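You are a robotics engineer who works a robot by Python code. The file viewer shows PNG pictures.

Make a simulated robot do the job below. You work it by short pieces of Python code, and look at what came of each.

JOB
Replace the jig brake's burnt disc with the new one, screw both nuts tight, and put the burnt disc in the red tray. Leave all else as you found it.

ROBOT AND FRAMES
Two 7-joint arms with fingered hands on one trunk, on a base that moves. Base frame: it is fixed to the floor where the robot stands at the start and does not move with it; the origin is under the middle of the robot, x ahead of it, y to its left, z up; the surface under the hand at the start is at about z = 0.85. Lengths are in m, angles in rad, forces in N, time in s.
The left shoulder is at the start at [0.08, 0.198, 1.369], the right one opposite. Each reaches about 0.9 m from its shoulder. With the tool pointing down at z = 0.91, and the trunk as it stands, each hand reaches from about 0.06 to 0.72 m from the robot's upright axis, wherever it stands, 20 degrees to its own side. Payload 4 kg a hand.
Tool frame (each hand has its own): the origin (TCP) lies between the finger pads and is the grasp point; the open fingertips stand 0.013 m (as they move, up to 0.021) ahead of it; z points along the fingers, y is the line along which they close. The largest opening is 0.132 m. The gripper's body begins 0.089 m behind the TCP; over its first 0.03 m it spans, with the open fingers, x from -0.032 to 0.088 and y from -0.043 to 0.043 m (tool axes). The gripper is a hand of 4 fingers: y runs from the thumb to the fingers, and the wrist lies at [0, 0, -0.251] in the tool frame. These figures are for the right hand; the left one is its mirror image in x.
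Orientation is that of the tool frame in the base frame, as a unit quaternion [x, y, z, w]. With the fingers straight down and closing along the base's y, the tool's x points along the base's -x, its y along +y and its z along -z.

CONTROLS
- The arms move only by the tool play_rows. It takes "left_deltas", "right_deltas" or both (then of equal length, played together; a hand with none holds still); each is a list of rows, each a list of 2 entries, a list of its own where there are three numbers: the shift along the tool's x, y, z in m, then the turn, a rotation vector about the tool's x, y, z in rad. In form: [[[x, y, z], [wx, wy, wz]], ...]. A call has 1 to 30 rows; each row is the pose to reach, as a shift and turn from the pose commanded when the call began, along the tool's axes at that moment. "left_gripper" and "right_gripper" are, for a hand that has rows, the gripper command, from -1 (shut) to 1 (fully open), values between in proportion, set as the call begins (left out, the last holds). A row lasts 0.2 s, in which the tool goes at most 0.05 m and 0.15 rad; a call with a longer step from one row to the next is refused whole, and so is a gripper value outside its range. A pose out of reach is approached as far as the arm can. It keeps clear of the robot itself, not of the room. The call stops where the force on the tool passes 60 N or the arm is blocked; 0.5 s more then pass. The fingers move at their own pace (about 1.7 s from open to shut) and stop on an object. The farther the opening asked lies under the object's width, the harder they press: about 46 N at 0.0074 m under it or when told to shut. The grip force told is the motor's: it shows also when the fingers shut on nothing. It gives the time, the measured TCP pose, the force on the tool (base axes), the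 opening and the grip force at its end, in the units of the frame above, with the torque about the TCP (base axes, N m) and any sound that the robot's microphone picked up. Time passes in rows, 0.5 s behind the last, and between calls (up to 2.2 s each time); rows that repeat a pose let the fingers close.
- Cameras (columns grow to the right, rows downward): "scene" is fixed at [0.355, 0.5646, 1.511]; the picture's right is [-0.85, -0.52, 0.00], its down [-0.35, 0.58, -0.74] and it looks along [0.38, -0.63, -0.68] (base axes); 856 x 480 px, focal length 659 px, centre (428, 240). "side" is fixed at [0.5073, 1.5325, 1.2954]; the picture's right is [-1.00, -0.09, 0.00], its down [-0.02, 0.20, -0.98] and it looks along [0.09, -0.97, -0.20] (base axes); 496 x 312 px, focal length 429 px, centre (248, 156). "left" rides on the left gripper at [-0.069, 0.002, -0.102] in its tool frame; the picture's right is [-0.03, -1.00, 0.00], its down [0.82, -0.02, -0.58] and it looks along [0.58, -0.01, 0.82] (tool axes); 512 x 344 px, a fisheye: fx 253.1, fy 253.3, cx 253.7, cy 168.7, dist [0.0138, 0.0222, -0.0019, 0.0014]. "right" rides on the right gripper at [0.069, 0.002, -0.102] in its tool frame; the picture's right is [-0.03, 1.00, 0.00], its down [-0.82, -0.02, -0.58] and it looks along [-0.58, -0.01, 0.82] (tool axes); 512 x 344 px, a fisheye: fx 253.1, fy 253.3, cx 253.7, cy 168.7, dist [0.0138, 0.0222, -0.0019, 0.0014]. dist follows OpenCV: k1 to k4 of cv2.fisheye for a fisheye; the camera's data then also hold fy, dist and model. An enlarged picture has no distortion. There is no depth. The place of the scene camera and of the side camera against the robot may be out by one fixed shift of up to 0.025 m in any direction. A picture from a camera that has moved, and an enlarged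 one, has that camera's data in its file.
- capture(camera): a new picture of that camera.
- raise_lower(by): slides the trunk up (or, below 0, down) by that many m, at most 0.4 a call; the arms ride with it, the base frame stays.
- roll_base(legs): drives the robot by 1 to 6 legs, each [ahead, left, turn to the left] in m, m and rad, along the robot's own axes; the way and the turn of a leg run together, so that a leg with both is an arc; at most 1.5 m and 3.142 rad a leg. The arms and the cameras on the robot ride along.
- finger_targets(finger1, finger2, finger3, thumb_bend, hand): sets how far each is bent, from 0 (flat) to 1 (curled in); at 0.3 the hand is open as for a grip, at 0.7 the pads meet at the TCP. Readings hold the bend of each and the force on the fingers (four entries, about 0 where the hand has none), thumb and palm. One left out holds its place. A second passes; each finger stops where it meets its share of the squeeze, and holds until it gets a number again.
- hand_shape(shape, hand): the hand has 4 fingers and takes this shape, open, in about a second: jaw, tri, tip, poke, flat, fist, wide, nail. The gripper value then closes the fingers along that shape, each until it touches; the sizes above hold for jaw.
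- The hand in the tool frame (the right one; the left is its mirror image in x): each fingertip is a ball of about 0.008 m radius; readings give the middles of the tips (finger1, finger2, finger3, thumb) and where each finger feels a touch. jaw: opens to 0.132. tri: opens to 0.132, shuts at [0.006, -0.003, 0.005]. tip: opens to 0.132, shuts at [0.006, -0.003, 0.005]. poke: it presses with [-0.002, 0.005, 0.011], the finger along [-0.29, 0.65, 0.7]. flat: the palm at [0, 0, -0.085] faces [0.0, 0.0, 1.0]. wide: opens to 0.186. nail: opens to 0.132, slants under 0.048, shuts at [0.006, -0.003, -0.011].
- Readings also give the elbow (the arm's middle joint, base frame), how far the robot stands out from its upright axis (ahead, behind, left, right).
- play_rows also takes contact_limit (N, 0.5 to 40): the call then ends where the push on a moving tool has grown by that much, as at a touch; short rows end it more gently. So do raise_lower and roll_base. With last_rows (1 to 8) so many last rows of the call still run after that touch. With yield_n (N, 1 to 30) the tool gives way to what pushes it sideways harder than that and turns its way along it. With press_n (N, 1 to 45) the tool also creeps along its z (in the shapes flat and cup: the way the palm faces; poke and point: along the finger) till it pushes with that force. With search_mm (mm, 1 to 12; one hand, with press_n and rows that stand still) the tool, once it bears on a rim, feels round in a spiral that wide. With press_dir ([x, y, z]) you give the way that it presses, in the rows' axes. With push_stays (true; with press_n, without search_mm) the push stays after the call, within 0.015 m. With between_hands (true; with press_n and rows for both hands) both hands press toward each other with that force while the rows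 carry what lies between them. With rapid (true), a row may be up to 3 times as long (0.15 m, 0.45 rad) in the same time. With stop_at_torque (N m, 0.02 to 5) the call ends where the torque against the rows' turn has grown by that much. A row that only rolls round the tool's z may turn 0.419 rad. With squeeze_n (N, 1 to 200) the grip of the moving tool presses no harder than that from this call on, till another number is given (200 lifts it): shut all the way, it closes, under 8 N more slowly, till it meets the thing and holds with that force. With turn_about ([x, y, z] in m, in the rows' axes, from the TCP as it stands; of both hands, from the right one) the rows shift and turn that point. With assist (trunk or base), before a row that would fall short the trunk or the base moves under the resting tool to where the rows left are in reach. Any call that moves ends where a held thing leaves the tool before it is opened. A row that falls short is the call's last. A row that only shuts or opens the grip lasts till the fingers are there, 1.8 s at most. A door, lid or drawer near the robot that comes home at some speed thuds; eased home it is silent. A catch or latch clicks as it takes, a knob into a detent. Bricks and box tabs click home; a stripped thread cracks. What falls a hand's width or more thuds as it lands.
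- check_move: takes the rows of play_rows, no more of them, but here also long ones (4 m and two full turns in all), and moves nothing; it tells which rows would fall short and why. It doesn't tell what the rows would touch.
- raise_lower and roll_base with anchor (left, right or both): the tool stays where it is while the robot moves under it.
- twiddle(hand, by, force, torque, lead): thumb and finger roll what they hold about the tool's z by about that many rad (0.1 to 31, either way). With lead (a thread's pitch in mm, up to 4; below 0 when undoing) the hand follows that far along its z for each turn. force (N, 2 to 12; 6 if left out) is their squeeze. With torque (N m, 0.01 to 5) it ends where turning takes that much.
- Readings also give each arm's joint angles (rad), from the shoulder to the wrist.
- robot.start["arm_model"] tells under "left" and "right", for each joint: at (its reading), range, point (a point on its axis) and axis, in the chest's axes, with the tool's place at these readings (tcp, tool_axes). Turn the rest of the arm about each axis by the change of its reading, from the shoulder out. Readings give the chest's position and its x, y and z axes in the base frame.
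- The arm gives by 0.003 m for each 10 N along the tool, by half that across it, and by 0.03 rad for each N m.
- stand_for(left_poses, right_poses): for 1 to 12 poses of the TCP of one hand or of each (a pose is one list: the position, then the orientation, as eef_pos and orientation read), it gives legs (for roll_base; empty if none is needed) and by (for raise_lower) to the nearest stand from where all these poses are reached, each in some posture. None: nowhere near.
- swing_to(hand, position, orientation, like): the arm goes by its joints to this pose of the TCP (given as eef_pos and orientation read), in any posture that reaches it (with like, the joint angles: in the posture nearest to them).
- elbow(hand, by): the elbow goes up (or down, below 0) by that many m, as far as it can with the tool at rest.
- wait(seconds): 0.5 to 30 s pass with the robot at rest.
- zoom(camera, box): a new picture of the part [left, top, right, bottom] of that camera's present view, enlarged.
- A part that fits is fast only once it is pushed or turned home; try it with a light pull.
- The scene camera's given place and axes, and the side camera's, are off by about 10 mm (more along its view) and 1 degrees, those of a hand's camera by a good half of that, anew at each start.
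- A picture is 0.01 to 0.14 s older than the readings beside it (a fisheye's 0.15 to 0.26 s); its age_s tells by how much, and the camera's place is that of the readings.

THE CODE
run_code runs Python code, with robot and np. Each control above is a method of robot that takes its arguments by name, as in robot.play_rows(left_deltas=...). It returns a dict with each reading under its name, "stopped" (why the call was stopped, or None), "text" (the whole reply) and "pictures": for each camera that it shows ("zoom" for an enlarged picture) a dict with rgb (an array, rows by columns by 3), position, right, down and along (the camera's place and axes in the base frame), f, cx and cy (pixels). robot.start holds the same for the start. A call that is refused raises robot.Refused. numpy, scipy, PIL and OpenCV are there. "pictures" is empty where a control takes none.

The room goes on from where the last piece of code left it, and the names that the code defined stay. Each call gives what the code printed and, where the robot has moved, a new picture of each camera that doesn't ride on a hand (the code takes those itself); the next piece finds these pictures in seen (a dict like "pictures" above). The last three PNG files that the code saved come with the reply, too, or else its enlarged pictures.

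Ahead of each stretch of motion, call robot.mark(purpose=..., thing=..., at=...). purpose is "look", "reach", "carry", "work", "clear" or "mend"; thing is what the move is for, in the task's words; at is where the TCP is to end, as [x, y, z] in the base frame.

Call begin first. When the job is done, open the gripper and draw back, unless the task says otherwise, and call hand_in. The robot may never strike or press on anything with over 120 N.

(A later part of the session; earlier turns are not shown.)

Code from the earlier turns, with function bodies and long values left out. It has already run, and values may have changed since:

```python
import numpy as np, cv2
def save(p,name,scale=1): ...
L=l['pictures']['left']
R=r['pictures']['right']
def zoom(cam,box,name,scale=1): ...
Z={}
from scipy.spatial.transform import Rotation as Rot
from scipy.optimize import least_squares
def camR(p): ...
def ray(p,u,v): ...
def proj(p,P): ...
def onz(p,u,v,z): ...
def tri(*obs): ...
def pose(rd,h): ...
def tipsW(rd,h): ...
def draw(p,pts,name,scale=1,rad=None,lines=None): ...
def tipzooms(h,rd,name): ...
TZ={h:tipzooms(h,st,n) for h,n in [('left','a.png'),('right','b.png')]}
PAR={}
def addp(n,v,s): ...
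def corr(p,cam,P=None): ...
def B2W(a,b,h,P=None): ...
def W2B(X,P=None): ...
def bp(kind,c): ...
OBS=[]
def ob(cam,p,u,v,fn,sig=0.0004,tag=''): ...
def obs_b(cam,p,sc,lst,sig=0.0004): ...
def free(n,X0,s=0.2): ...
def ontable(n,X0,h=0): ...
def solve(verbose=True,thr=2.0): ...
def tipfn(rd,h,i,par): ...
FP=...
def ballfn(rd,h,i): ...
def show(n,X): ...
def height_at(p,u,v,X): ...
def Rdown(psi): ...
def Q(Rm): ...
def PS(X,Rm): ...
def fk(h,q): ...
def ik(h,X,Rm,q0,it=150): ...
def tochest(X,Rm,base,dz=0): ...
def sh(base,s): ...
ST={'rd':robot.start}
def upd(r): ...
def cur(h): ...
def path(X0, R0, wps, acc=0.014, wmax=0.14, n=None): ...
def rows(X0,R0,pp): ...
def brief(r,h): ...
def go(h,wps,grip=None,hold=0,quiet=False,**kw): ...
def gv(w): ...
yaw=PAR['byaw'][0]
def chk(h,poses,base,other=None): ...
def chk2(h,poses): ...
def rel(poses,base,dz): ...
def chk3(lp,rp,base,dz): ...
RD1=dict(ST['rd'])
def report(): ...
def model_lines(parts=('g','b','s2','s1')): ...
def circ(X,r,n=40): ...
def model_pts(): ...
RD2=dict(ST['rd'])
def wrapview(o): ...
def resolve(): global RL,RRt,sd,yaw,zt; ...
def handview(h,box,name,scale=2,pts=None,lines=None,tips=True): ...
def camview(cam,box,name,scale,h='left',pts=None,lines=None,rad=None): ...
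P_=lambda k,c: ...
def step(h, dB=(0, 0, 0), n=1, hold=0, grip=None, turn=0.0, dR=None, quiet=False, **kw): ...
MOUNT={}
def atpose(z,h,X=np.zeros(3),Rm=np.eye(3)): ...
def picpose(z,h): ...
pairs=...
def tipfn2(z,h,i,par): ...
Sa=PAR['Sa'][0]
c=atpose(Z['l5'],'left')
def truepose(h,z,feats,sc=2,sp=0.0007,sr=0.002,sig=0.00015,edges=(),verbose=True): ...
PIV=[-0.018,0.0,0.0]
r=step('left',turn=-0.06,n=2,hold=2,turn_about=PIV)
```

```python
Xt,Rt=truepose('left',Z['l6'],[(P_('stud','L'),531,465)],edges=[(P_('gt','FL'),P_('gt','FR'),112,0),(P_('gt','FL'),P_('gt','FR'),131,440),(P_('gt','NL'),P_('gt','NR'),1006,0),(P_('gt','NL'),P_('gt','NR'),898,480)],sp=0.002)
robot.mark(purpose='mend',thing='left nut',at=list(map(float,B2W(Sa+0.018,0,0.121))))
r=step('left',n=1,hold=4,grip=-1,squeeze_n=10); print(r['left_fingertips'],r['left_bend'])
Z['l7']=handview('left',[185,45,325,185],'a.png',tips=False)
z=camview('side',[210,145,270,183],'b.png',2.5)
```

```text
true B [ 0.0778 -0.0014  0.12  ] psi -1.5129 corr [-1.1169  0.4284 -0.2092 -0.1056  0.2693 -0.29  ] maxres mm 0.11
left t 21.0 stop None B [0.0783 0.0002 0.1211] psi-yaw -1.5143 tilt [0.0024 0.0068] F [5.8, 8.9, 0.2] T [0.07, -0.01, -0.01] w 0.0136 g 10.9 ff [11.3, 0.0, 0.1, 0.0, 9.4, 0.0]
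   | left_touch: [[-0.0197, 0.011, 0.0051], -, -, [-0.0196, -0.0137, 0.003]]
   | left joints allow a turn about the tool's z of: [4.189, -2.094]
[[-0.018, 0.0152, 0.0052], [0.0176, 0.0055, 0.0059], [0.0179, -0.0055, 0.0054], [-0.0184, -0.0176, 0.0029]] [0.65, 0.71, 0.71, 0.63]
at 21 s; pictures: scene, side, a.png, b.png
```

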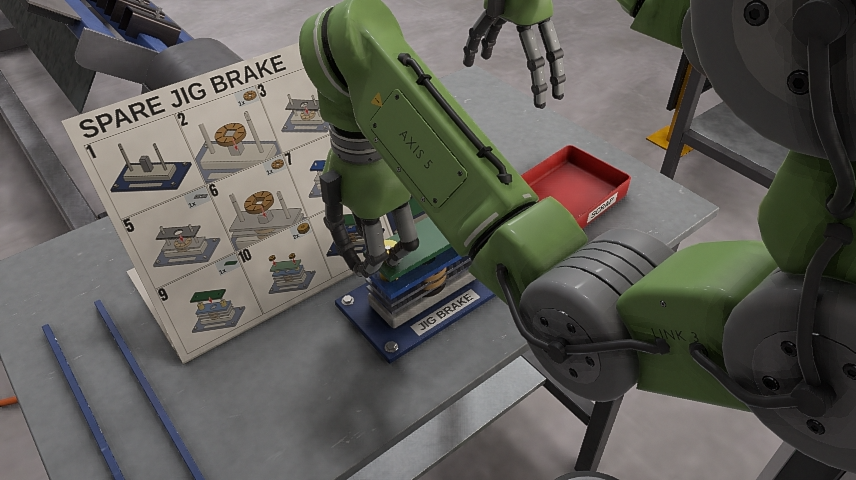

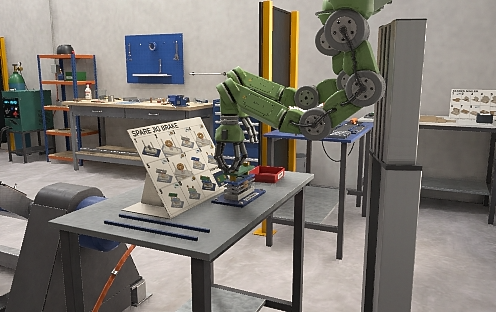

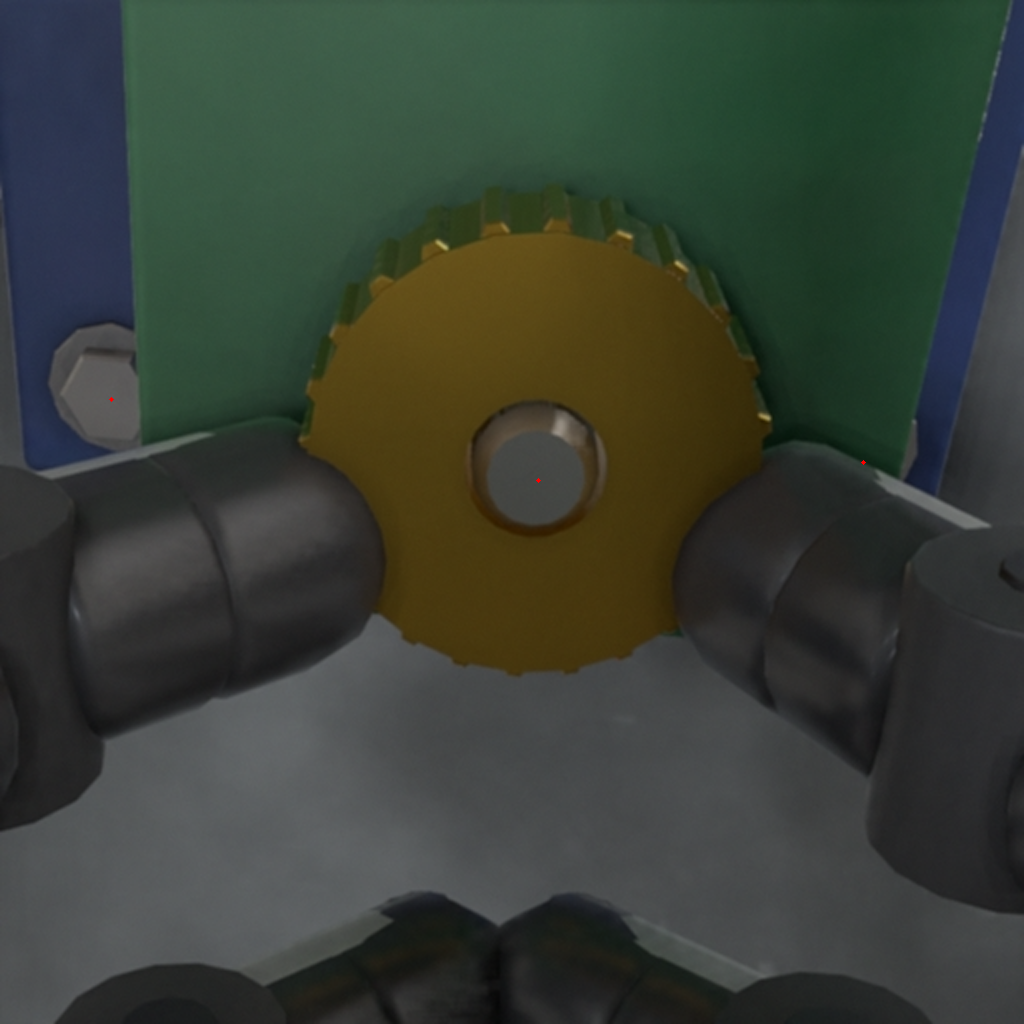

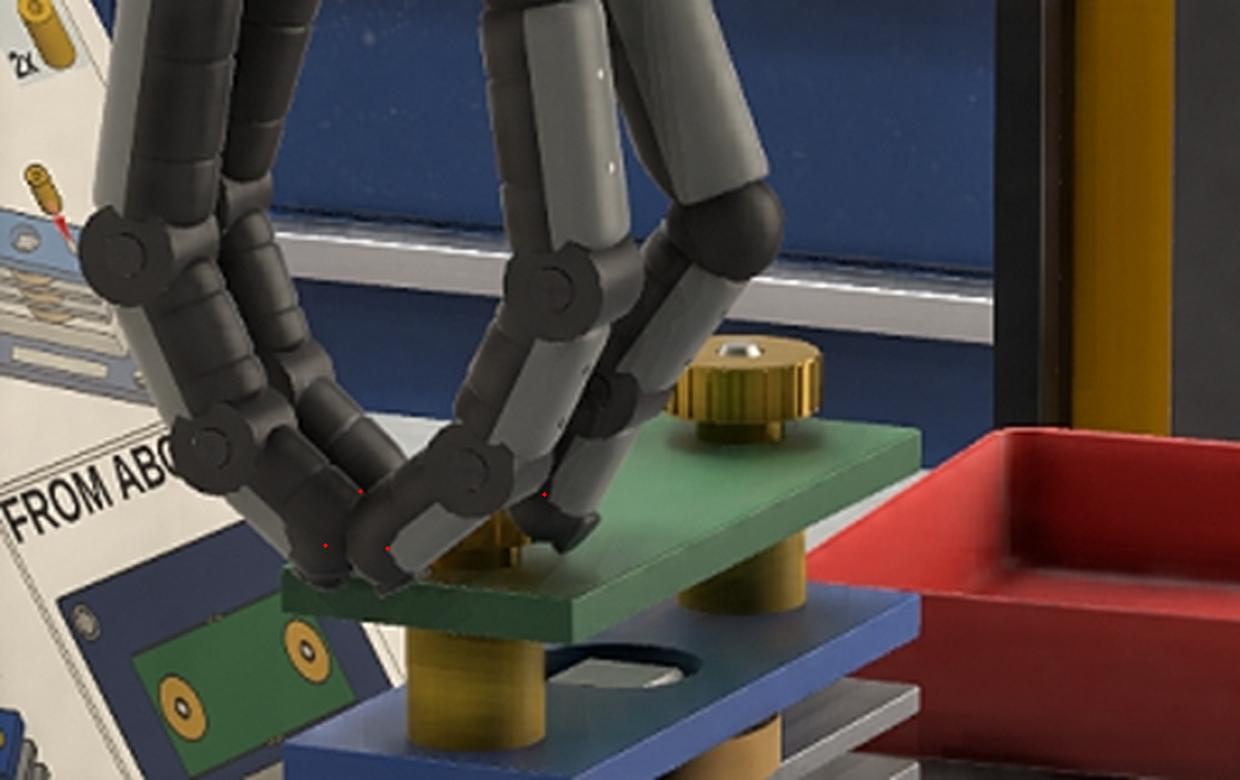

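```python
def prof(total,vmax=0.4,acc=0.14):
    # rows of a smooth turn
    n=1
    while True:
        v=np.minimum(np.minimum((np.arange(n)+0.7)*acc,(np.arange(n)[::-1]+0.7)*acc),vmax)
        if v.sum()>=abs(total): return np.cumsum(v)/v.sum()*total
        n+=1
def spin(h,ang,dz=0.0,pre=0,hold=0,grip=None,vmax=0.4,dxy=(0,0),piv=None,quiet=False,**kw):
    a=prof(ang,vmax)
    rs=[[[0,0,0],[0,0,0]]]*pre+[[[float(dxy[0]*t/ang),float(dxy[1]*t/ang),float(dz*t/ang)],[0,0,float(t)]] for t in a]; rs+=[rs[-1]]*hold
    k={h+'_deltas':rs}
    if grip is not None: k[h+'_gripper']=float(grip)
    r=upd(robot.play_rows(**k,turn_about=piv or PIV,**kw))
    if not quiet: brief(r,h)
    return r
try:
    r=spin('left',3.665+0.06,pre=3,grip=gv(0.040))
except robot.Refused as e: print('refused',e)
Z['l8']=handview('left',[185,45,325,185],'a.png',tips=False)
```

```text
refused row 5 steps farther than a row can; nothing moved
at 21 s; pictures: scene, side, a.png
```

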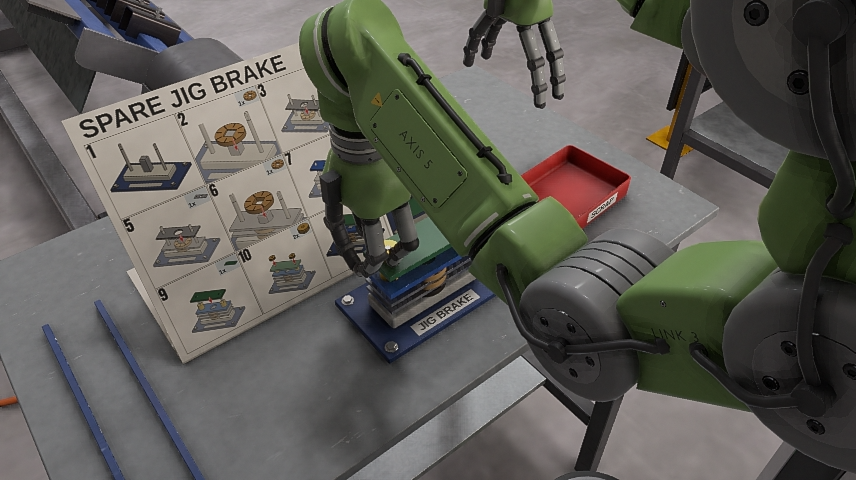

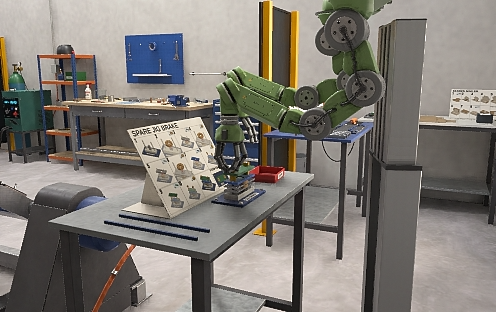

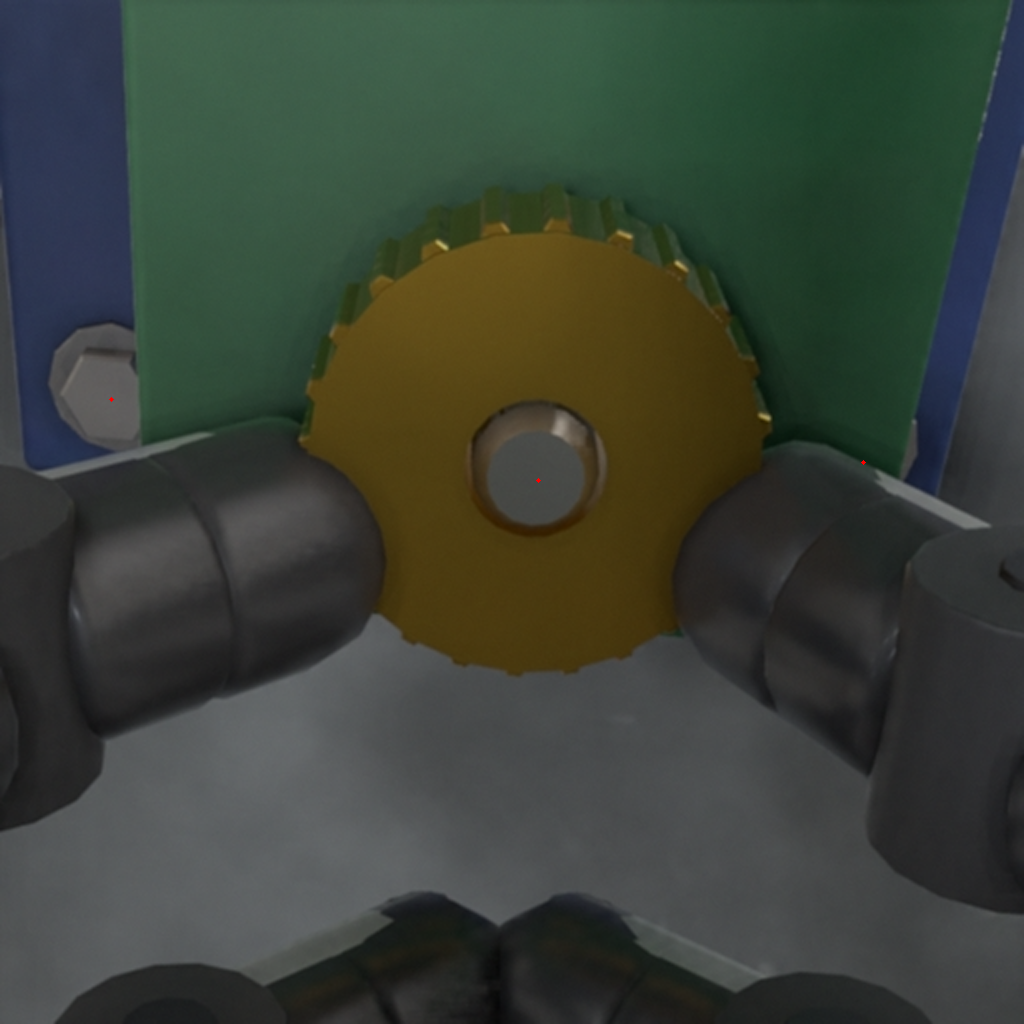

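```python
r=spin('left',0.5236+0.06,pre=3,grip=gv(0.040),vmax=0.145)
Z['l8']=handview('left',[185,45,325,185],'a.png',tips=False)
def intool(z,h,u,v,depth,sc=2):
    c=atpose(z,h); o,d=ray(c,u/sc,v/sc); return o+d*(depth-o[2])/d[2]
print(proj(atpose(Z['l8'],'left'),np.array([[-0.018,0,0.0012]]))*2)
```

```text
left t 25.2 stop None B [0.069  0.0096 0.1225] psi-yaw -2.0964 tilt [0.0031 0.0033] F [0.2, -0.3, -0.1] T [0.04, -0.01, 0.0] w 0.0394 g 0.0 ff [0.0, 0.0, 0.0, 0.0, 0.0, 0.0]
   | left joints allow a turn about the tool's z of: [3.665, -2.793]
[[523.474  576.5006]]
at 25 s; pictures: scene, side, a.png
```

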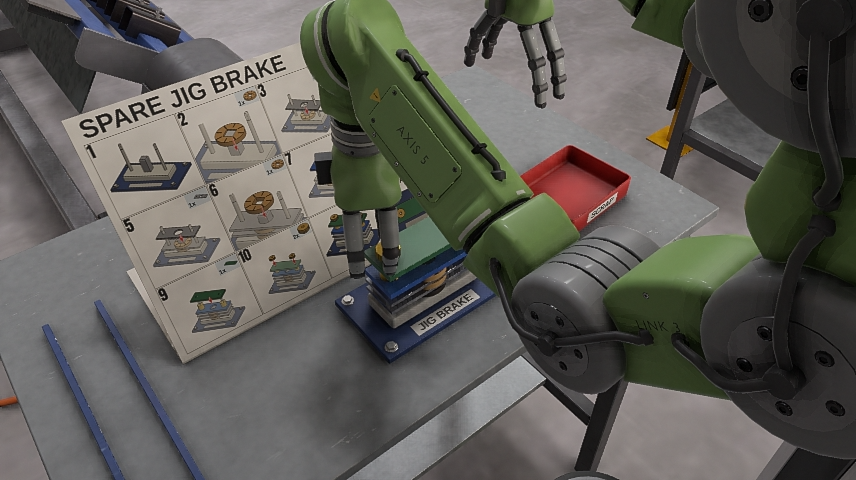

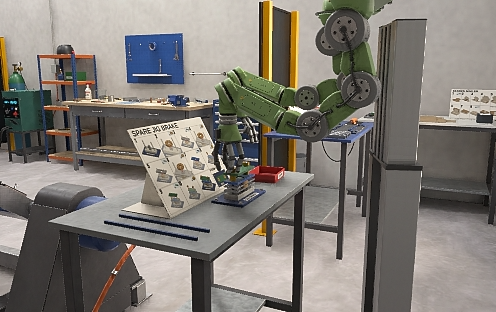

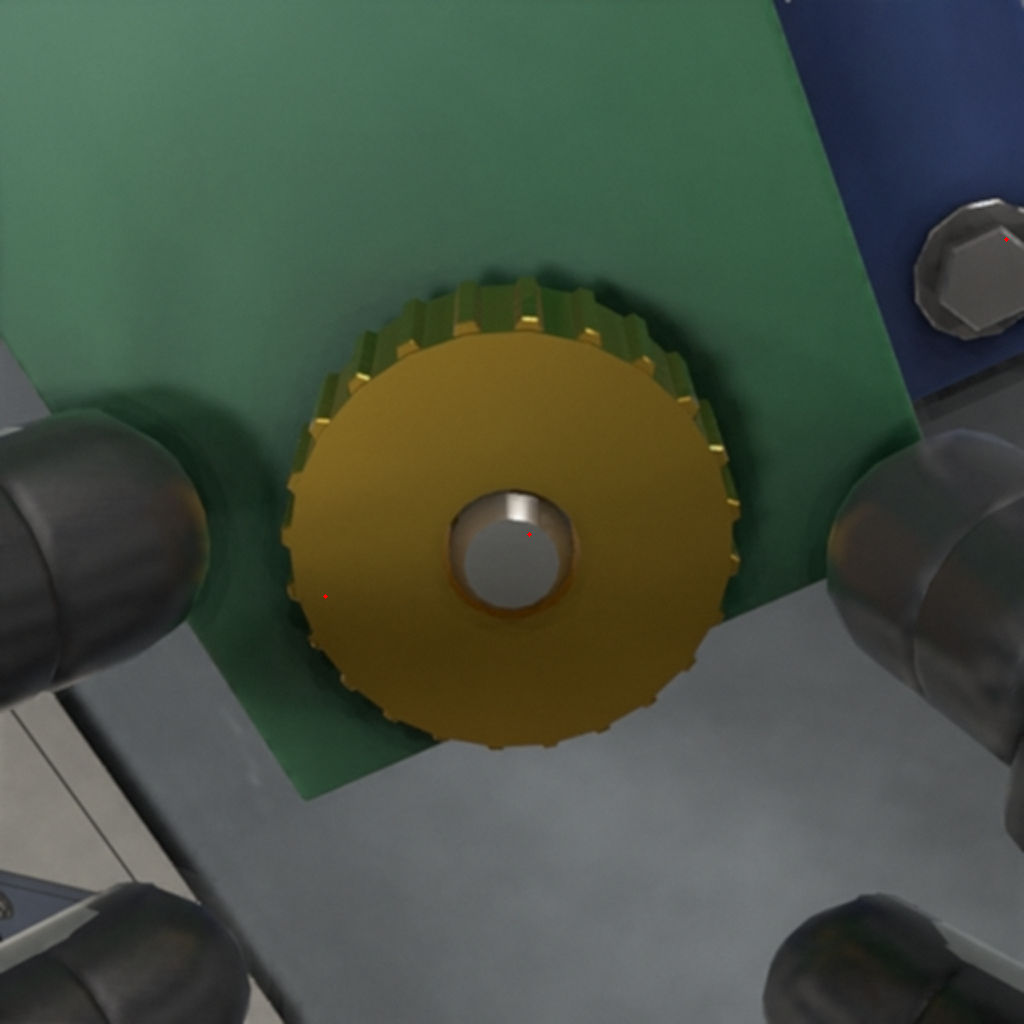

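```python
Xt,Rt=truepose('left',Z['l8'],[(P_('stud','L'),511,564),(P_('gt','FL'),306,800),(P_('bolt','NL'),991,279)],edges=[(P_('gt','NL'),P_('gt','NR'),772,0),(P_('gt','NL'),P_('gt','NR'),920,430),(P_('gt','NL'),P_('gt','FL'),825,579)],sp=0.001)
s=Rt.T@(P_('stud','L')-Xt); print('stud in tool',s)
def tstep(h,d,n=1,hold=0,grip=None,quiet=False,**kw):
    rs=[[list(map(float,np.array(d)*(i+1)/n)),[0,0,0]] for i in range(n)]; rs+=[rs[-1]]*hold
    a={h+'_deltas':rs}
    if grip is not None: a[h+'_gripper']=float(grip)
    r=upd(robot.play_rows(**a,**kw))
    if not quiet: brief(r,h)
    return r
robot.mark(purpose='work',thing='left nut',at=list(map(float,B2W(Sa+0.018,0,0.135))))
r=tstep('left',[s[0]+0.018,s[1],s[2]-0.001],hold=8,grip=-1,squeeze_n=8); print(r['left_fingertips'])
Z['l9']=handview('left',[185,45,325,185],'a.png',tips=False)
```

```text
true B [0.0692 0.0086 0.1203] psi -2.0793 corr [-1.4383  0.3258 -1.7893 -5.8526  7.3246 16.7471] maxres mm 0.88
stud in tool [-0.019   0.0008  0.0006]
left t 27.3 stop None B [0.0681 0.0104 0.1218] psi-yaw -2.0908 tilt [0.0031 0.0033] F [0.0, -0.1, 0.5] T [0.02, 0.01, 0.01] w 0.0162 g 8.5 ff [6.4, 0.1, 0.0, 0.0, 5.8, 0.1]
   | left_touch: [[-0.0188, 0.013, 0.005], -, -, [-0.0176, -0.0128, 0.0053]]
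   | left joints allow a turn about the tool's z of: [3.665, -2.793]
[[-0.0175, 0.019, 0.0056], [0.0173, 0.0052, 0.0049], [0.0184, -0.006, 0.0051], [-0.018, -0.0189, 0.0051]]
at 27 s; pictures: scene, side, a.png
```

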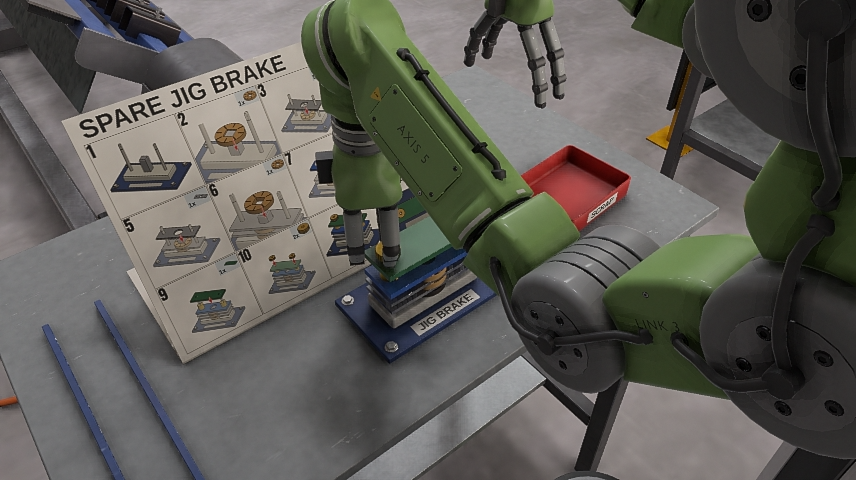

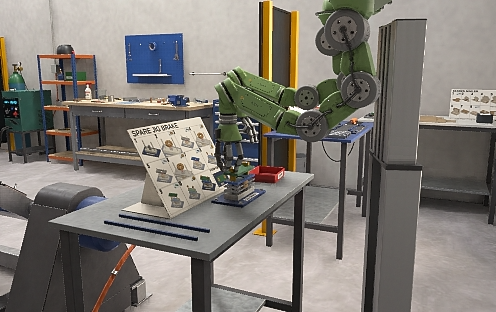

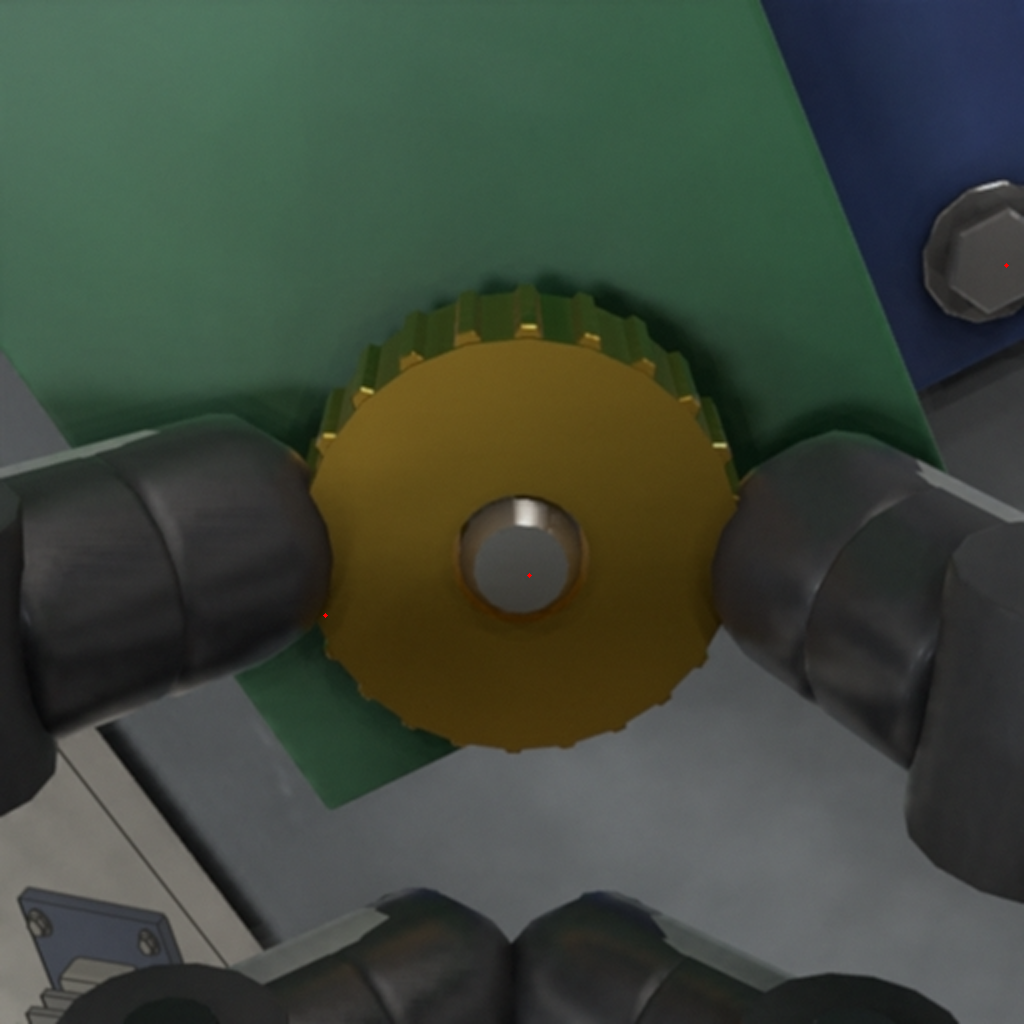

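```python
r=spin('left',-0.12,vmax=0.06,hold=2,dz=-0.00003); print(r['left_fingertips'])
Z['l10']=handview('left',[185,45,325,185],'a.png',tips=False)
```

```text
left t 28.5 stop None B [0.0679 0.0094 0.1208] psi-yaw -1.976 tilt [ 0.0016 -0.0037] F [0.4, -3.0, 0.5] T [-0.04, 0.0, -0.04] w 0.0162 g 8.0 ff [7.7, 0.1, 0.0, 0.0, 6.2, 0.0]
   | left_touch: [[-0.0184, 0.0131, 0.0036], -, -, [-0.0176, -0.0132, 0.0042]]
   | left joints allow a turn about the tool's z of: [3.84, -2.618]
[[-0.0185, 0.0179, 0.0043], [0.0173, 0.0052, 0.0049], [0.0184, -0.006, 0.0051], [-0.0186, -0.019, 0.0036]]
at 28 s; pictures: scene, side, a.png
```

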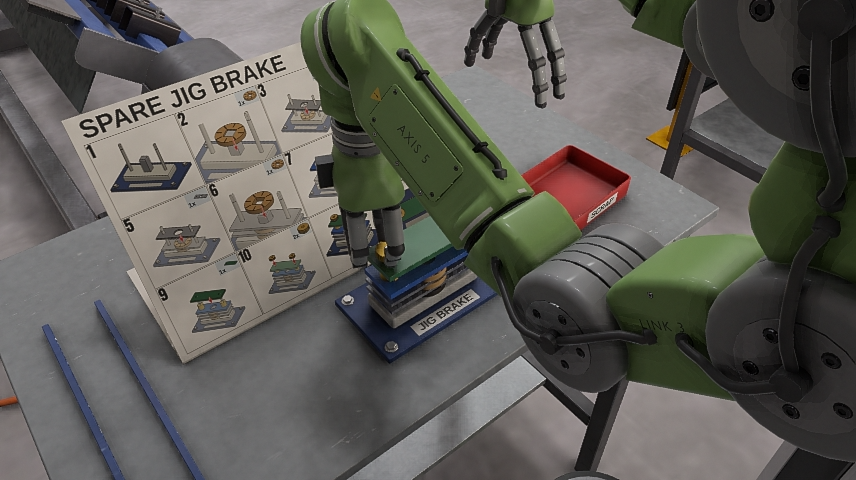

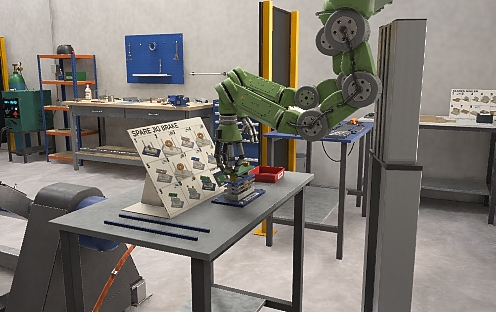

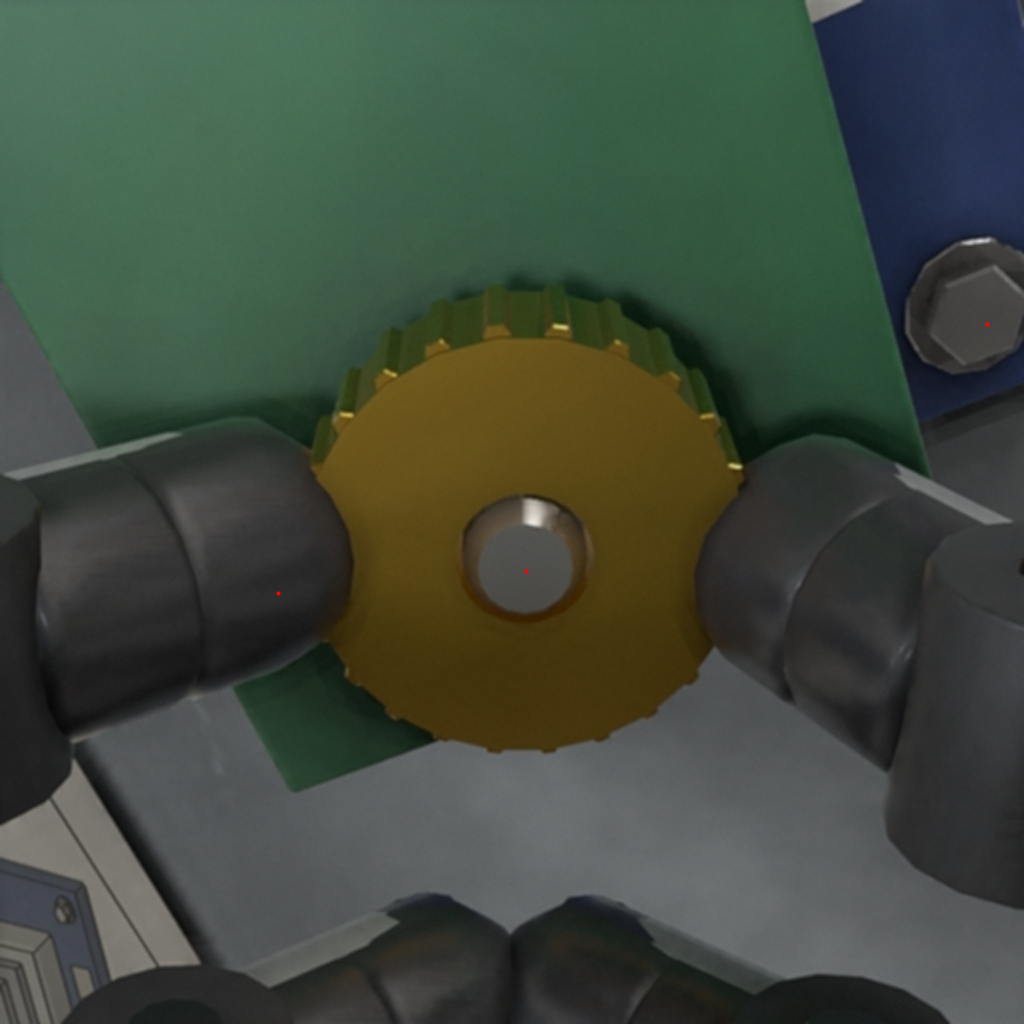

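```python
def axis_torque(r,h='left',piv=None):
    X,Rm=pose(r,h); rv=-Rm@np.array(piv or PIV)
    F=np.array(r[h+'_force']); t=r[h+'_ft_torque'][2]+np.cross(rv,F)[2]
    print('  torque about stud',round(t,3),'F tool',(Rm.T@F).round(1)); return t
r=spin('left',-0.18,vmax=0.06,pre=1,hold=2,dz=-0.00005,grip=-1,squeeze_n=18); print(r['left_fingertips']); axis_torque(r)
Z['l11']=handview('left',[185,45,325,185],'a.png',tips=False)
```

```text
left t 29.7 stop None B [0.0711 0.0066 0.1212] psi-yaw -1.8024 tilt [0. 0.] F [1.3, -1.0, -0.5] T [0.02, -0.02, -0.22] w 0.0158 g 17.8 ff [18.2, 0.0, 0.1, 0.0, 16.4, 0.0]
   | left_touch: [[-0.019, 0.0128, 0.0051], -, -, [-0.0187, -0.0127, 0.0038]]
   | left joints allow a turn about the tool's z of: [4.014, -2.443]
[[-0.018, 0.0177, 0.0051], [0.0173, 0.0052, 0.0049], [0.0185, -0.005, 0.0043], [-0.0174, -0.0182, 0.0046]]
  torque about stud -0.249 F tool [-0.1  1.6  0.5]
at 30 s; pictures: scene, side, a.png
```

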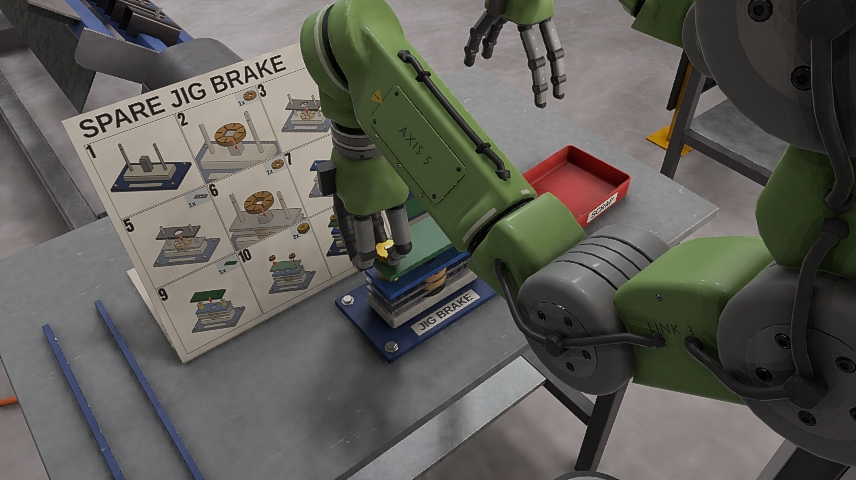

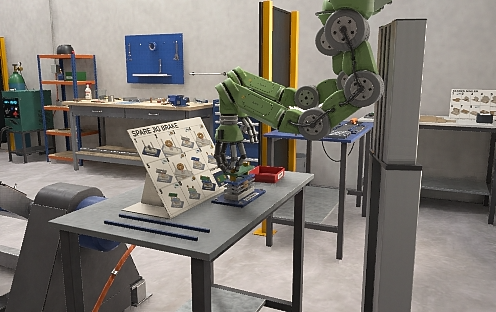

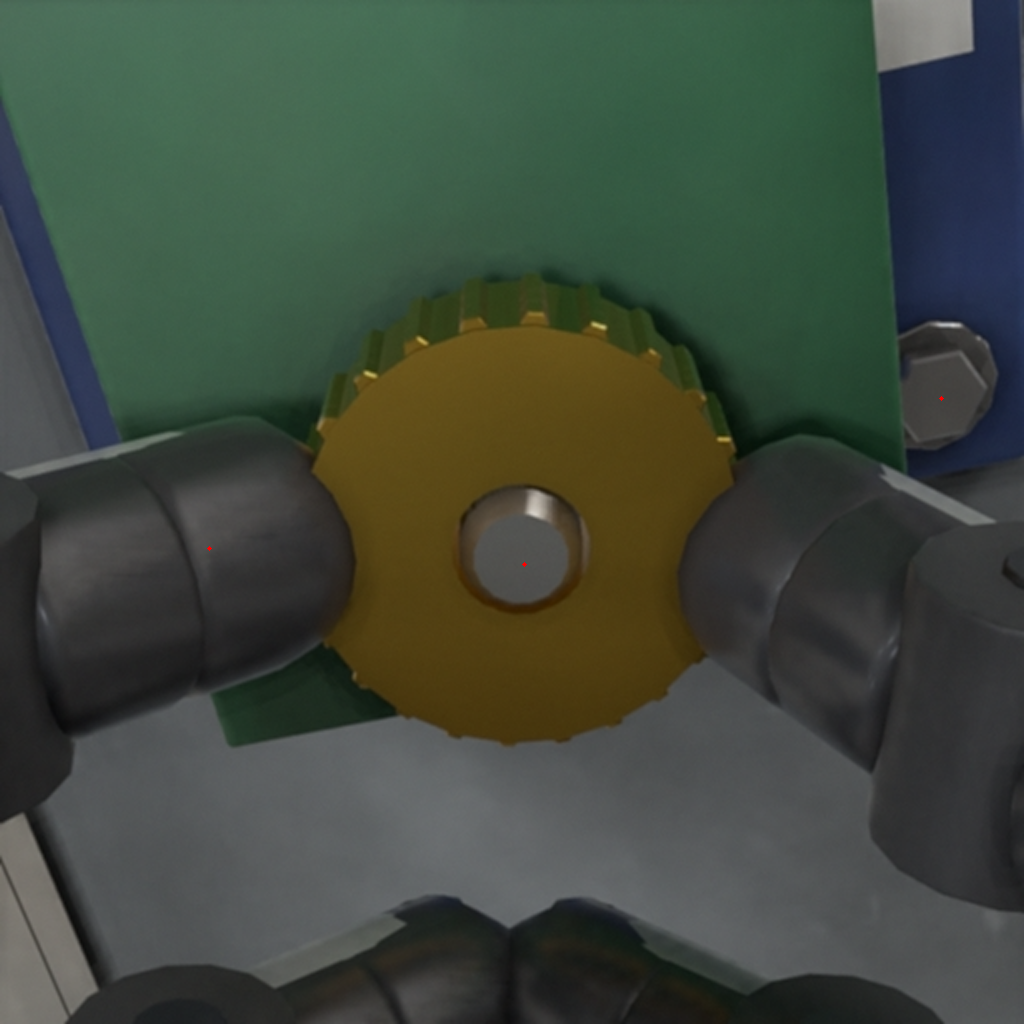

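```python
rs=[[[-0.002,0,0],[0,0,-0.03]],[[-0.002,0,0],[0,0,-0.06]],[[-0.002,0,0],[0,0,-0.12]],[[-0.002,0,0],[0,0,-0.18]],[[-0.002,0,0],[0,0,-0.18]],[[-0.002,0,0],[0,0,-0.18]]]
r=upd(robot.play_rows(left_deltas=rs,left_gripper=-1,squeeze_n=32,turn_about=PIV)); brief(r,'left'); print(r['left_fingertips']); axis_torque(r)
Z['l12']=handview('left',[185,45,325,185],'a.png',tips=False)
```

```text
left t 31.4 stop None B [0.0696 0.0018 0.1218] psi-yaw -1.6264 tilt [-0.0006  0.0044] F [4.8, 2.0, 0.0] T [0.0, -0.08, -0.25] w 0.015 g 31.9 ff [32.0, 0.0, 0.0, 0.0, 29.7, 0.1]
   | left_touch: [[-0.0187, 0.0143, 0.0046], -, -, [-0.018, -0.0116, 0.0048]]
   | left joints allow a turn about the tool's z of: [4.189, -2.269]
[[-0.018, 0.0177, 0.0051], [0.0181, 0.0036, 0.0043], [0.0184, -0.0036, 0.0041], [-0.0163, -0.0178, 0.0044]]
  torque about stud -0.316 F tool [3.7 3.7 0. ]
at 31 s; pictures: scene, side, a.png
```

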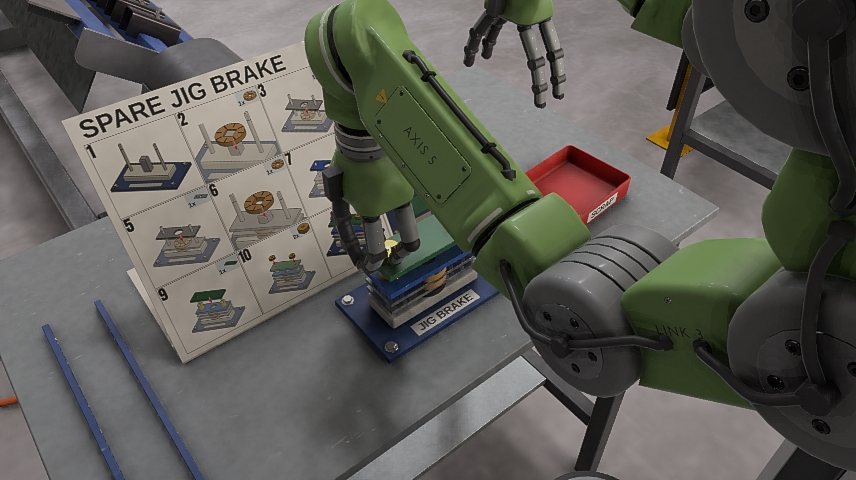

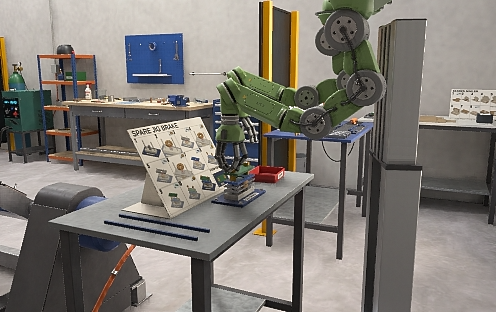

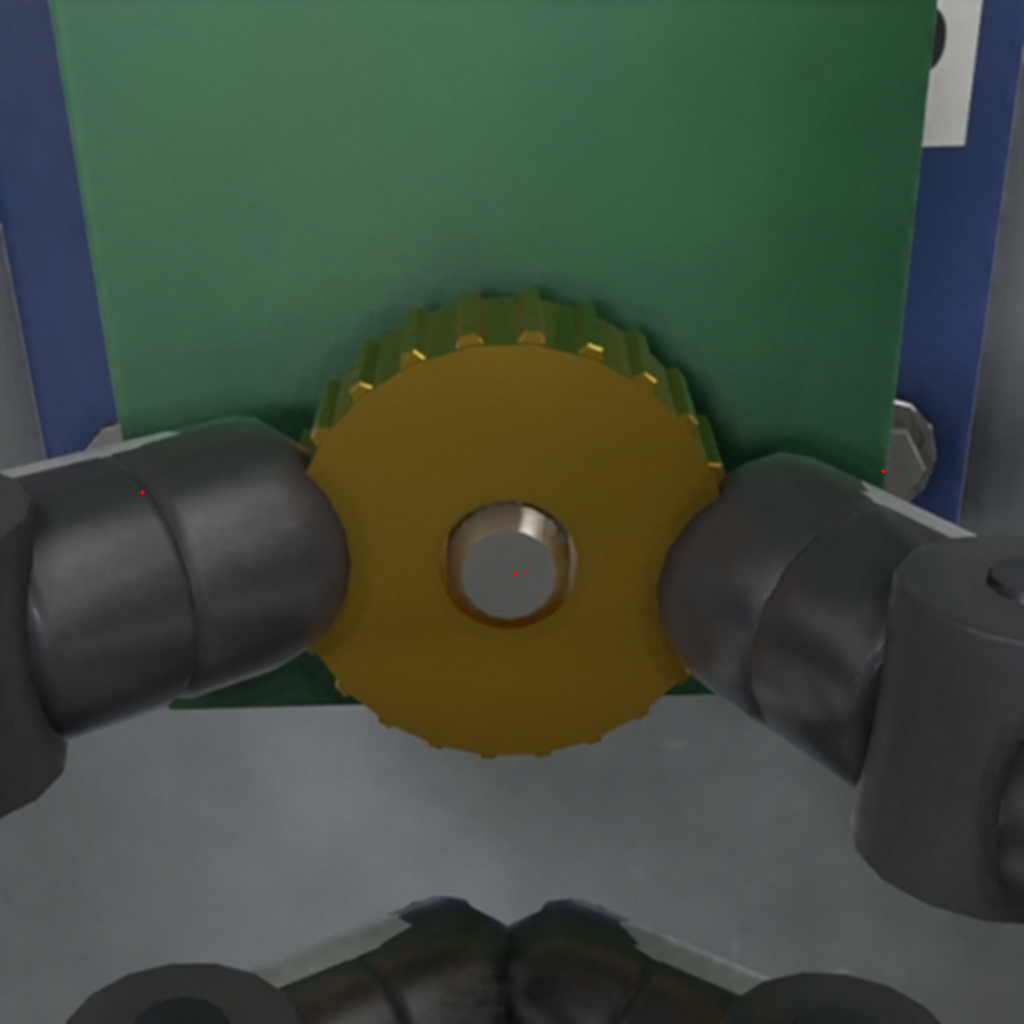

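```python
r=spin('left',-0.6,vmax=0.145,dz=-0.0002); axis_torque(r)
r=spin('left',-1.5,vmax=0.145,dz=-0.0005,hold=1,grip=-1,squeeze_n=12); axis_torque(r); print(r['left_fingertips'])
Z['l13']=handview('left',[185,45,325,185],'a.png',tips=False)
z=camview('side',[220,160,250,179],'b.png',2.5)
z=zoom('right',[310,280,360,330],'c.png',1.5)
```

```text
left t 32.9 stop None B [ 0.0676 -0.0105  0.1216] psi-yaw -1.0167 tilt [0.0041 0.0019] F [1.4, 1.6, 0.3] T [0.05, 0.02, 0.02] w 0.0151 g 31.9 ff [30.2, 0.0, 0.1, 0.0, 28.4, 0.1]
   | left_touch: [[-0.0176, 0.0136, 0.0052], -, -, [-0.0195, -0.0125, 0.0032]]
   | left joints allow a turn about the tool's z of: [4.712, -1.571]
  torque about stud -0.011 F tool [ 1.3  1.7 -0.3]
left t 35.8 stop None B [ 0.0425 -0.0165  0.1221] psi-yaw 0.4804 tilt [-0.0004  0.006 ] F [-1.1, 1.3, 0.4] T [0.01, 0.03, 0.02] w 0.0148 g 11.5 ff [11.7, 0.0, 0.0, 0.0, 10.5, 0.0]
   | left_touch: [[-0.0188, 0.0125, 0.005], -, -, [-0.0188, -0.0127, 0.0034]]
   | left joints allow a turn about the tool's z of: [6.283, 0.0]
  torque about stud -0.006 F tool [ 0.9  1.4 -0.4]
[[-0.0182, 0.019, 0.0047], [0.0175, 0.0048, 0.0039], [0.018, -0.005, 0.0038], [-0.0189, -0.0181, 0.004]]
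at 36 s; pictures: scene, side, a.png, b.png, c.png
```

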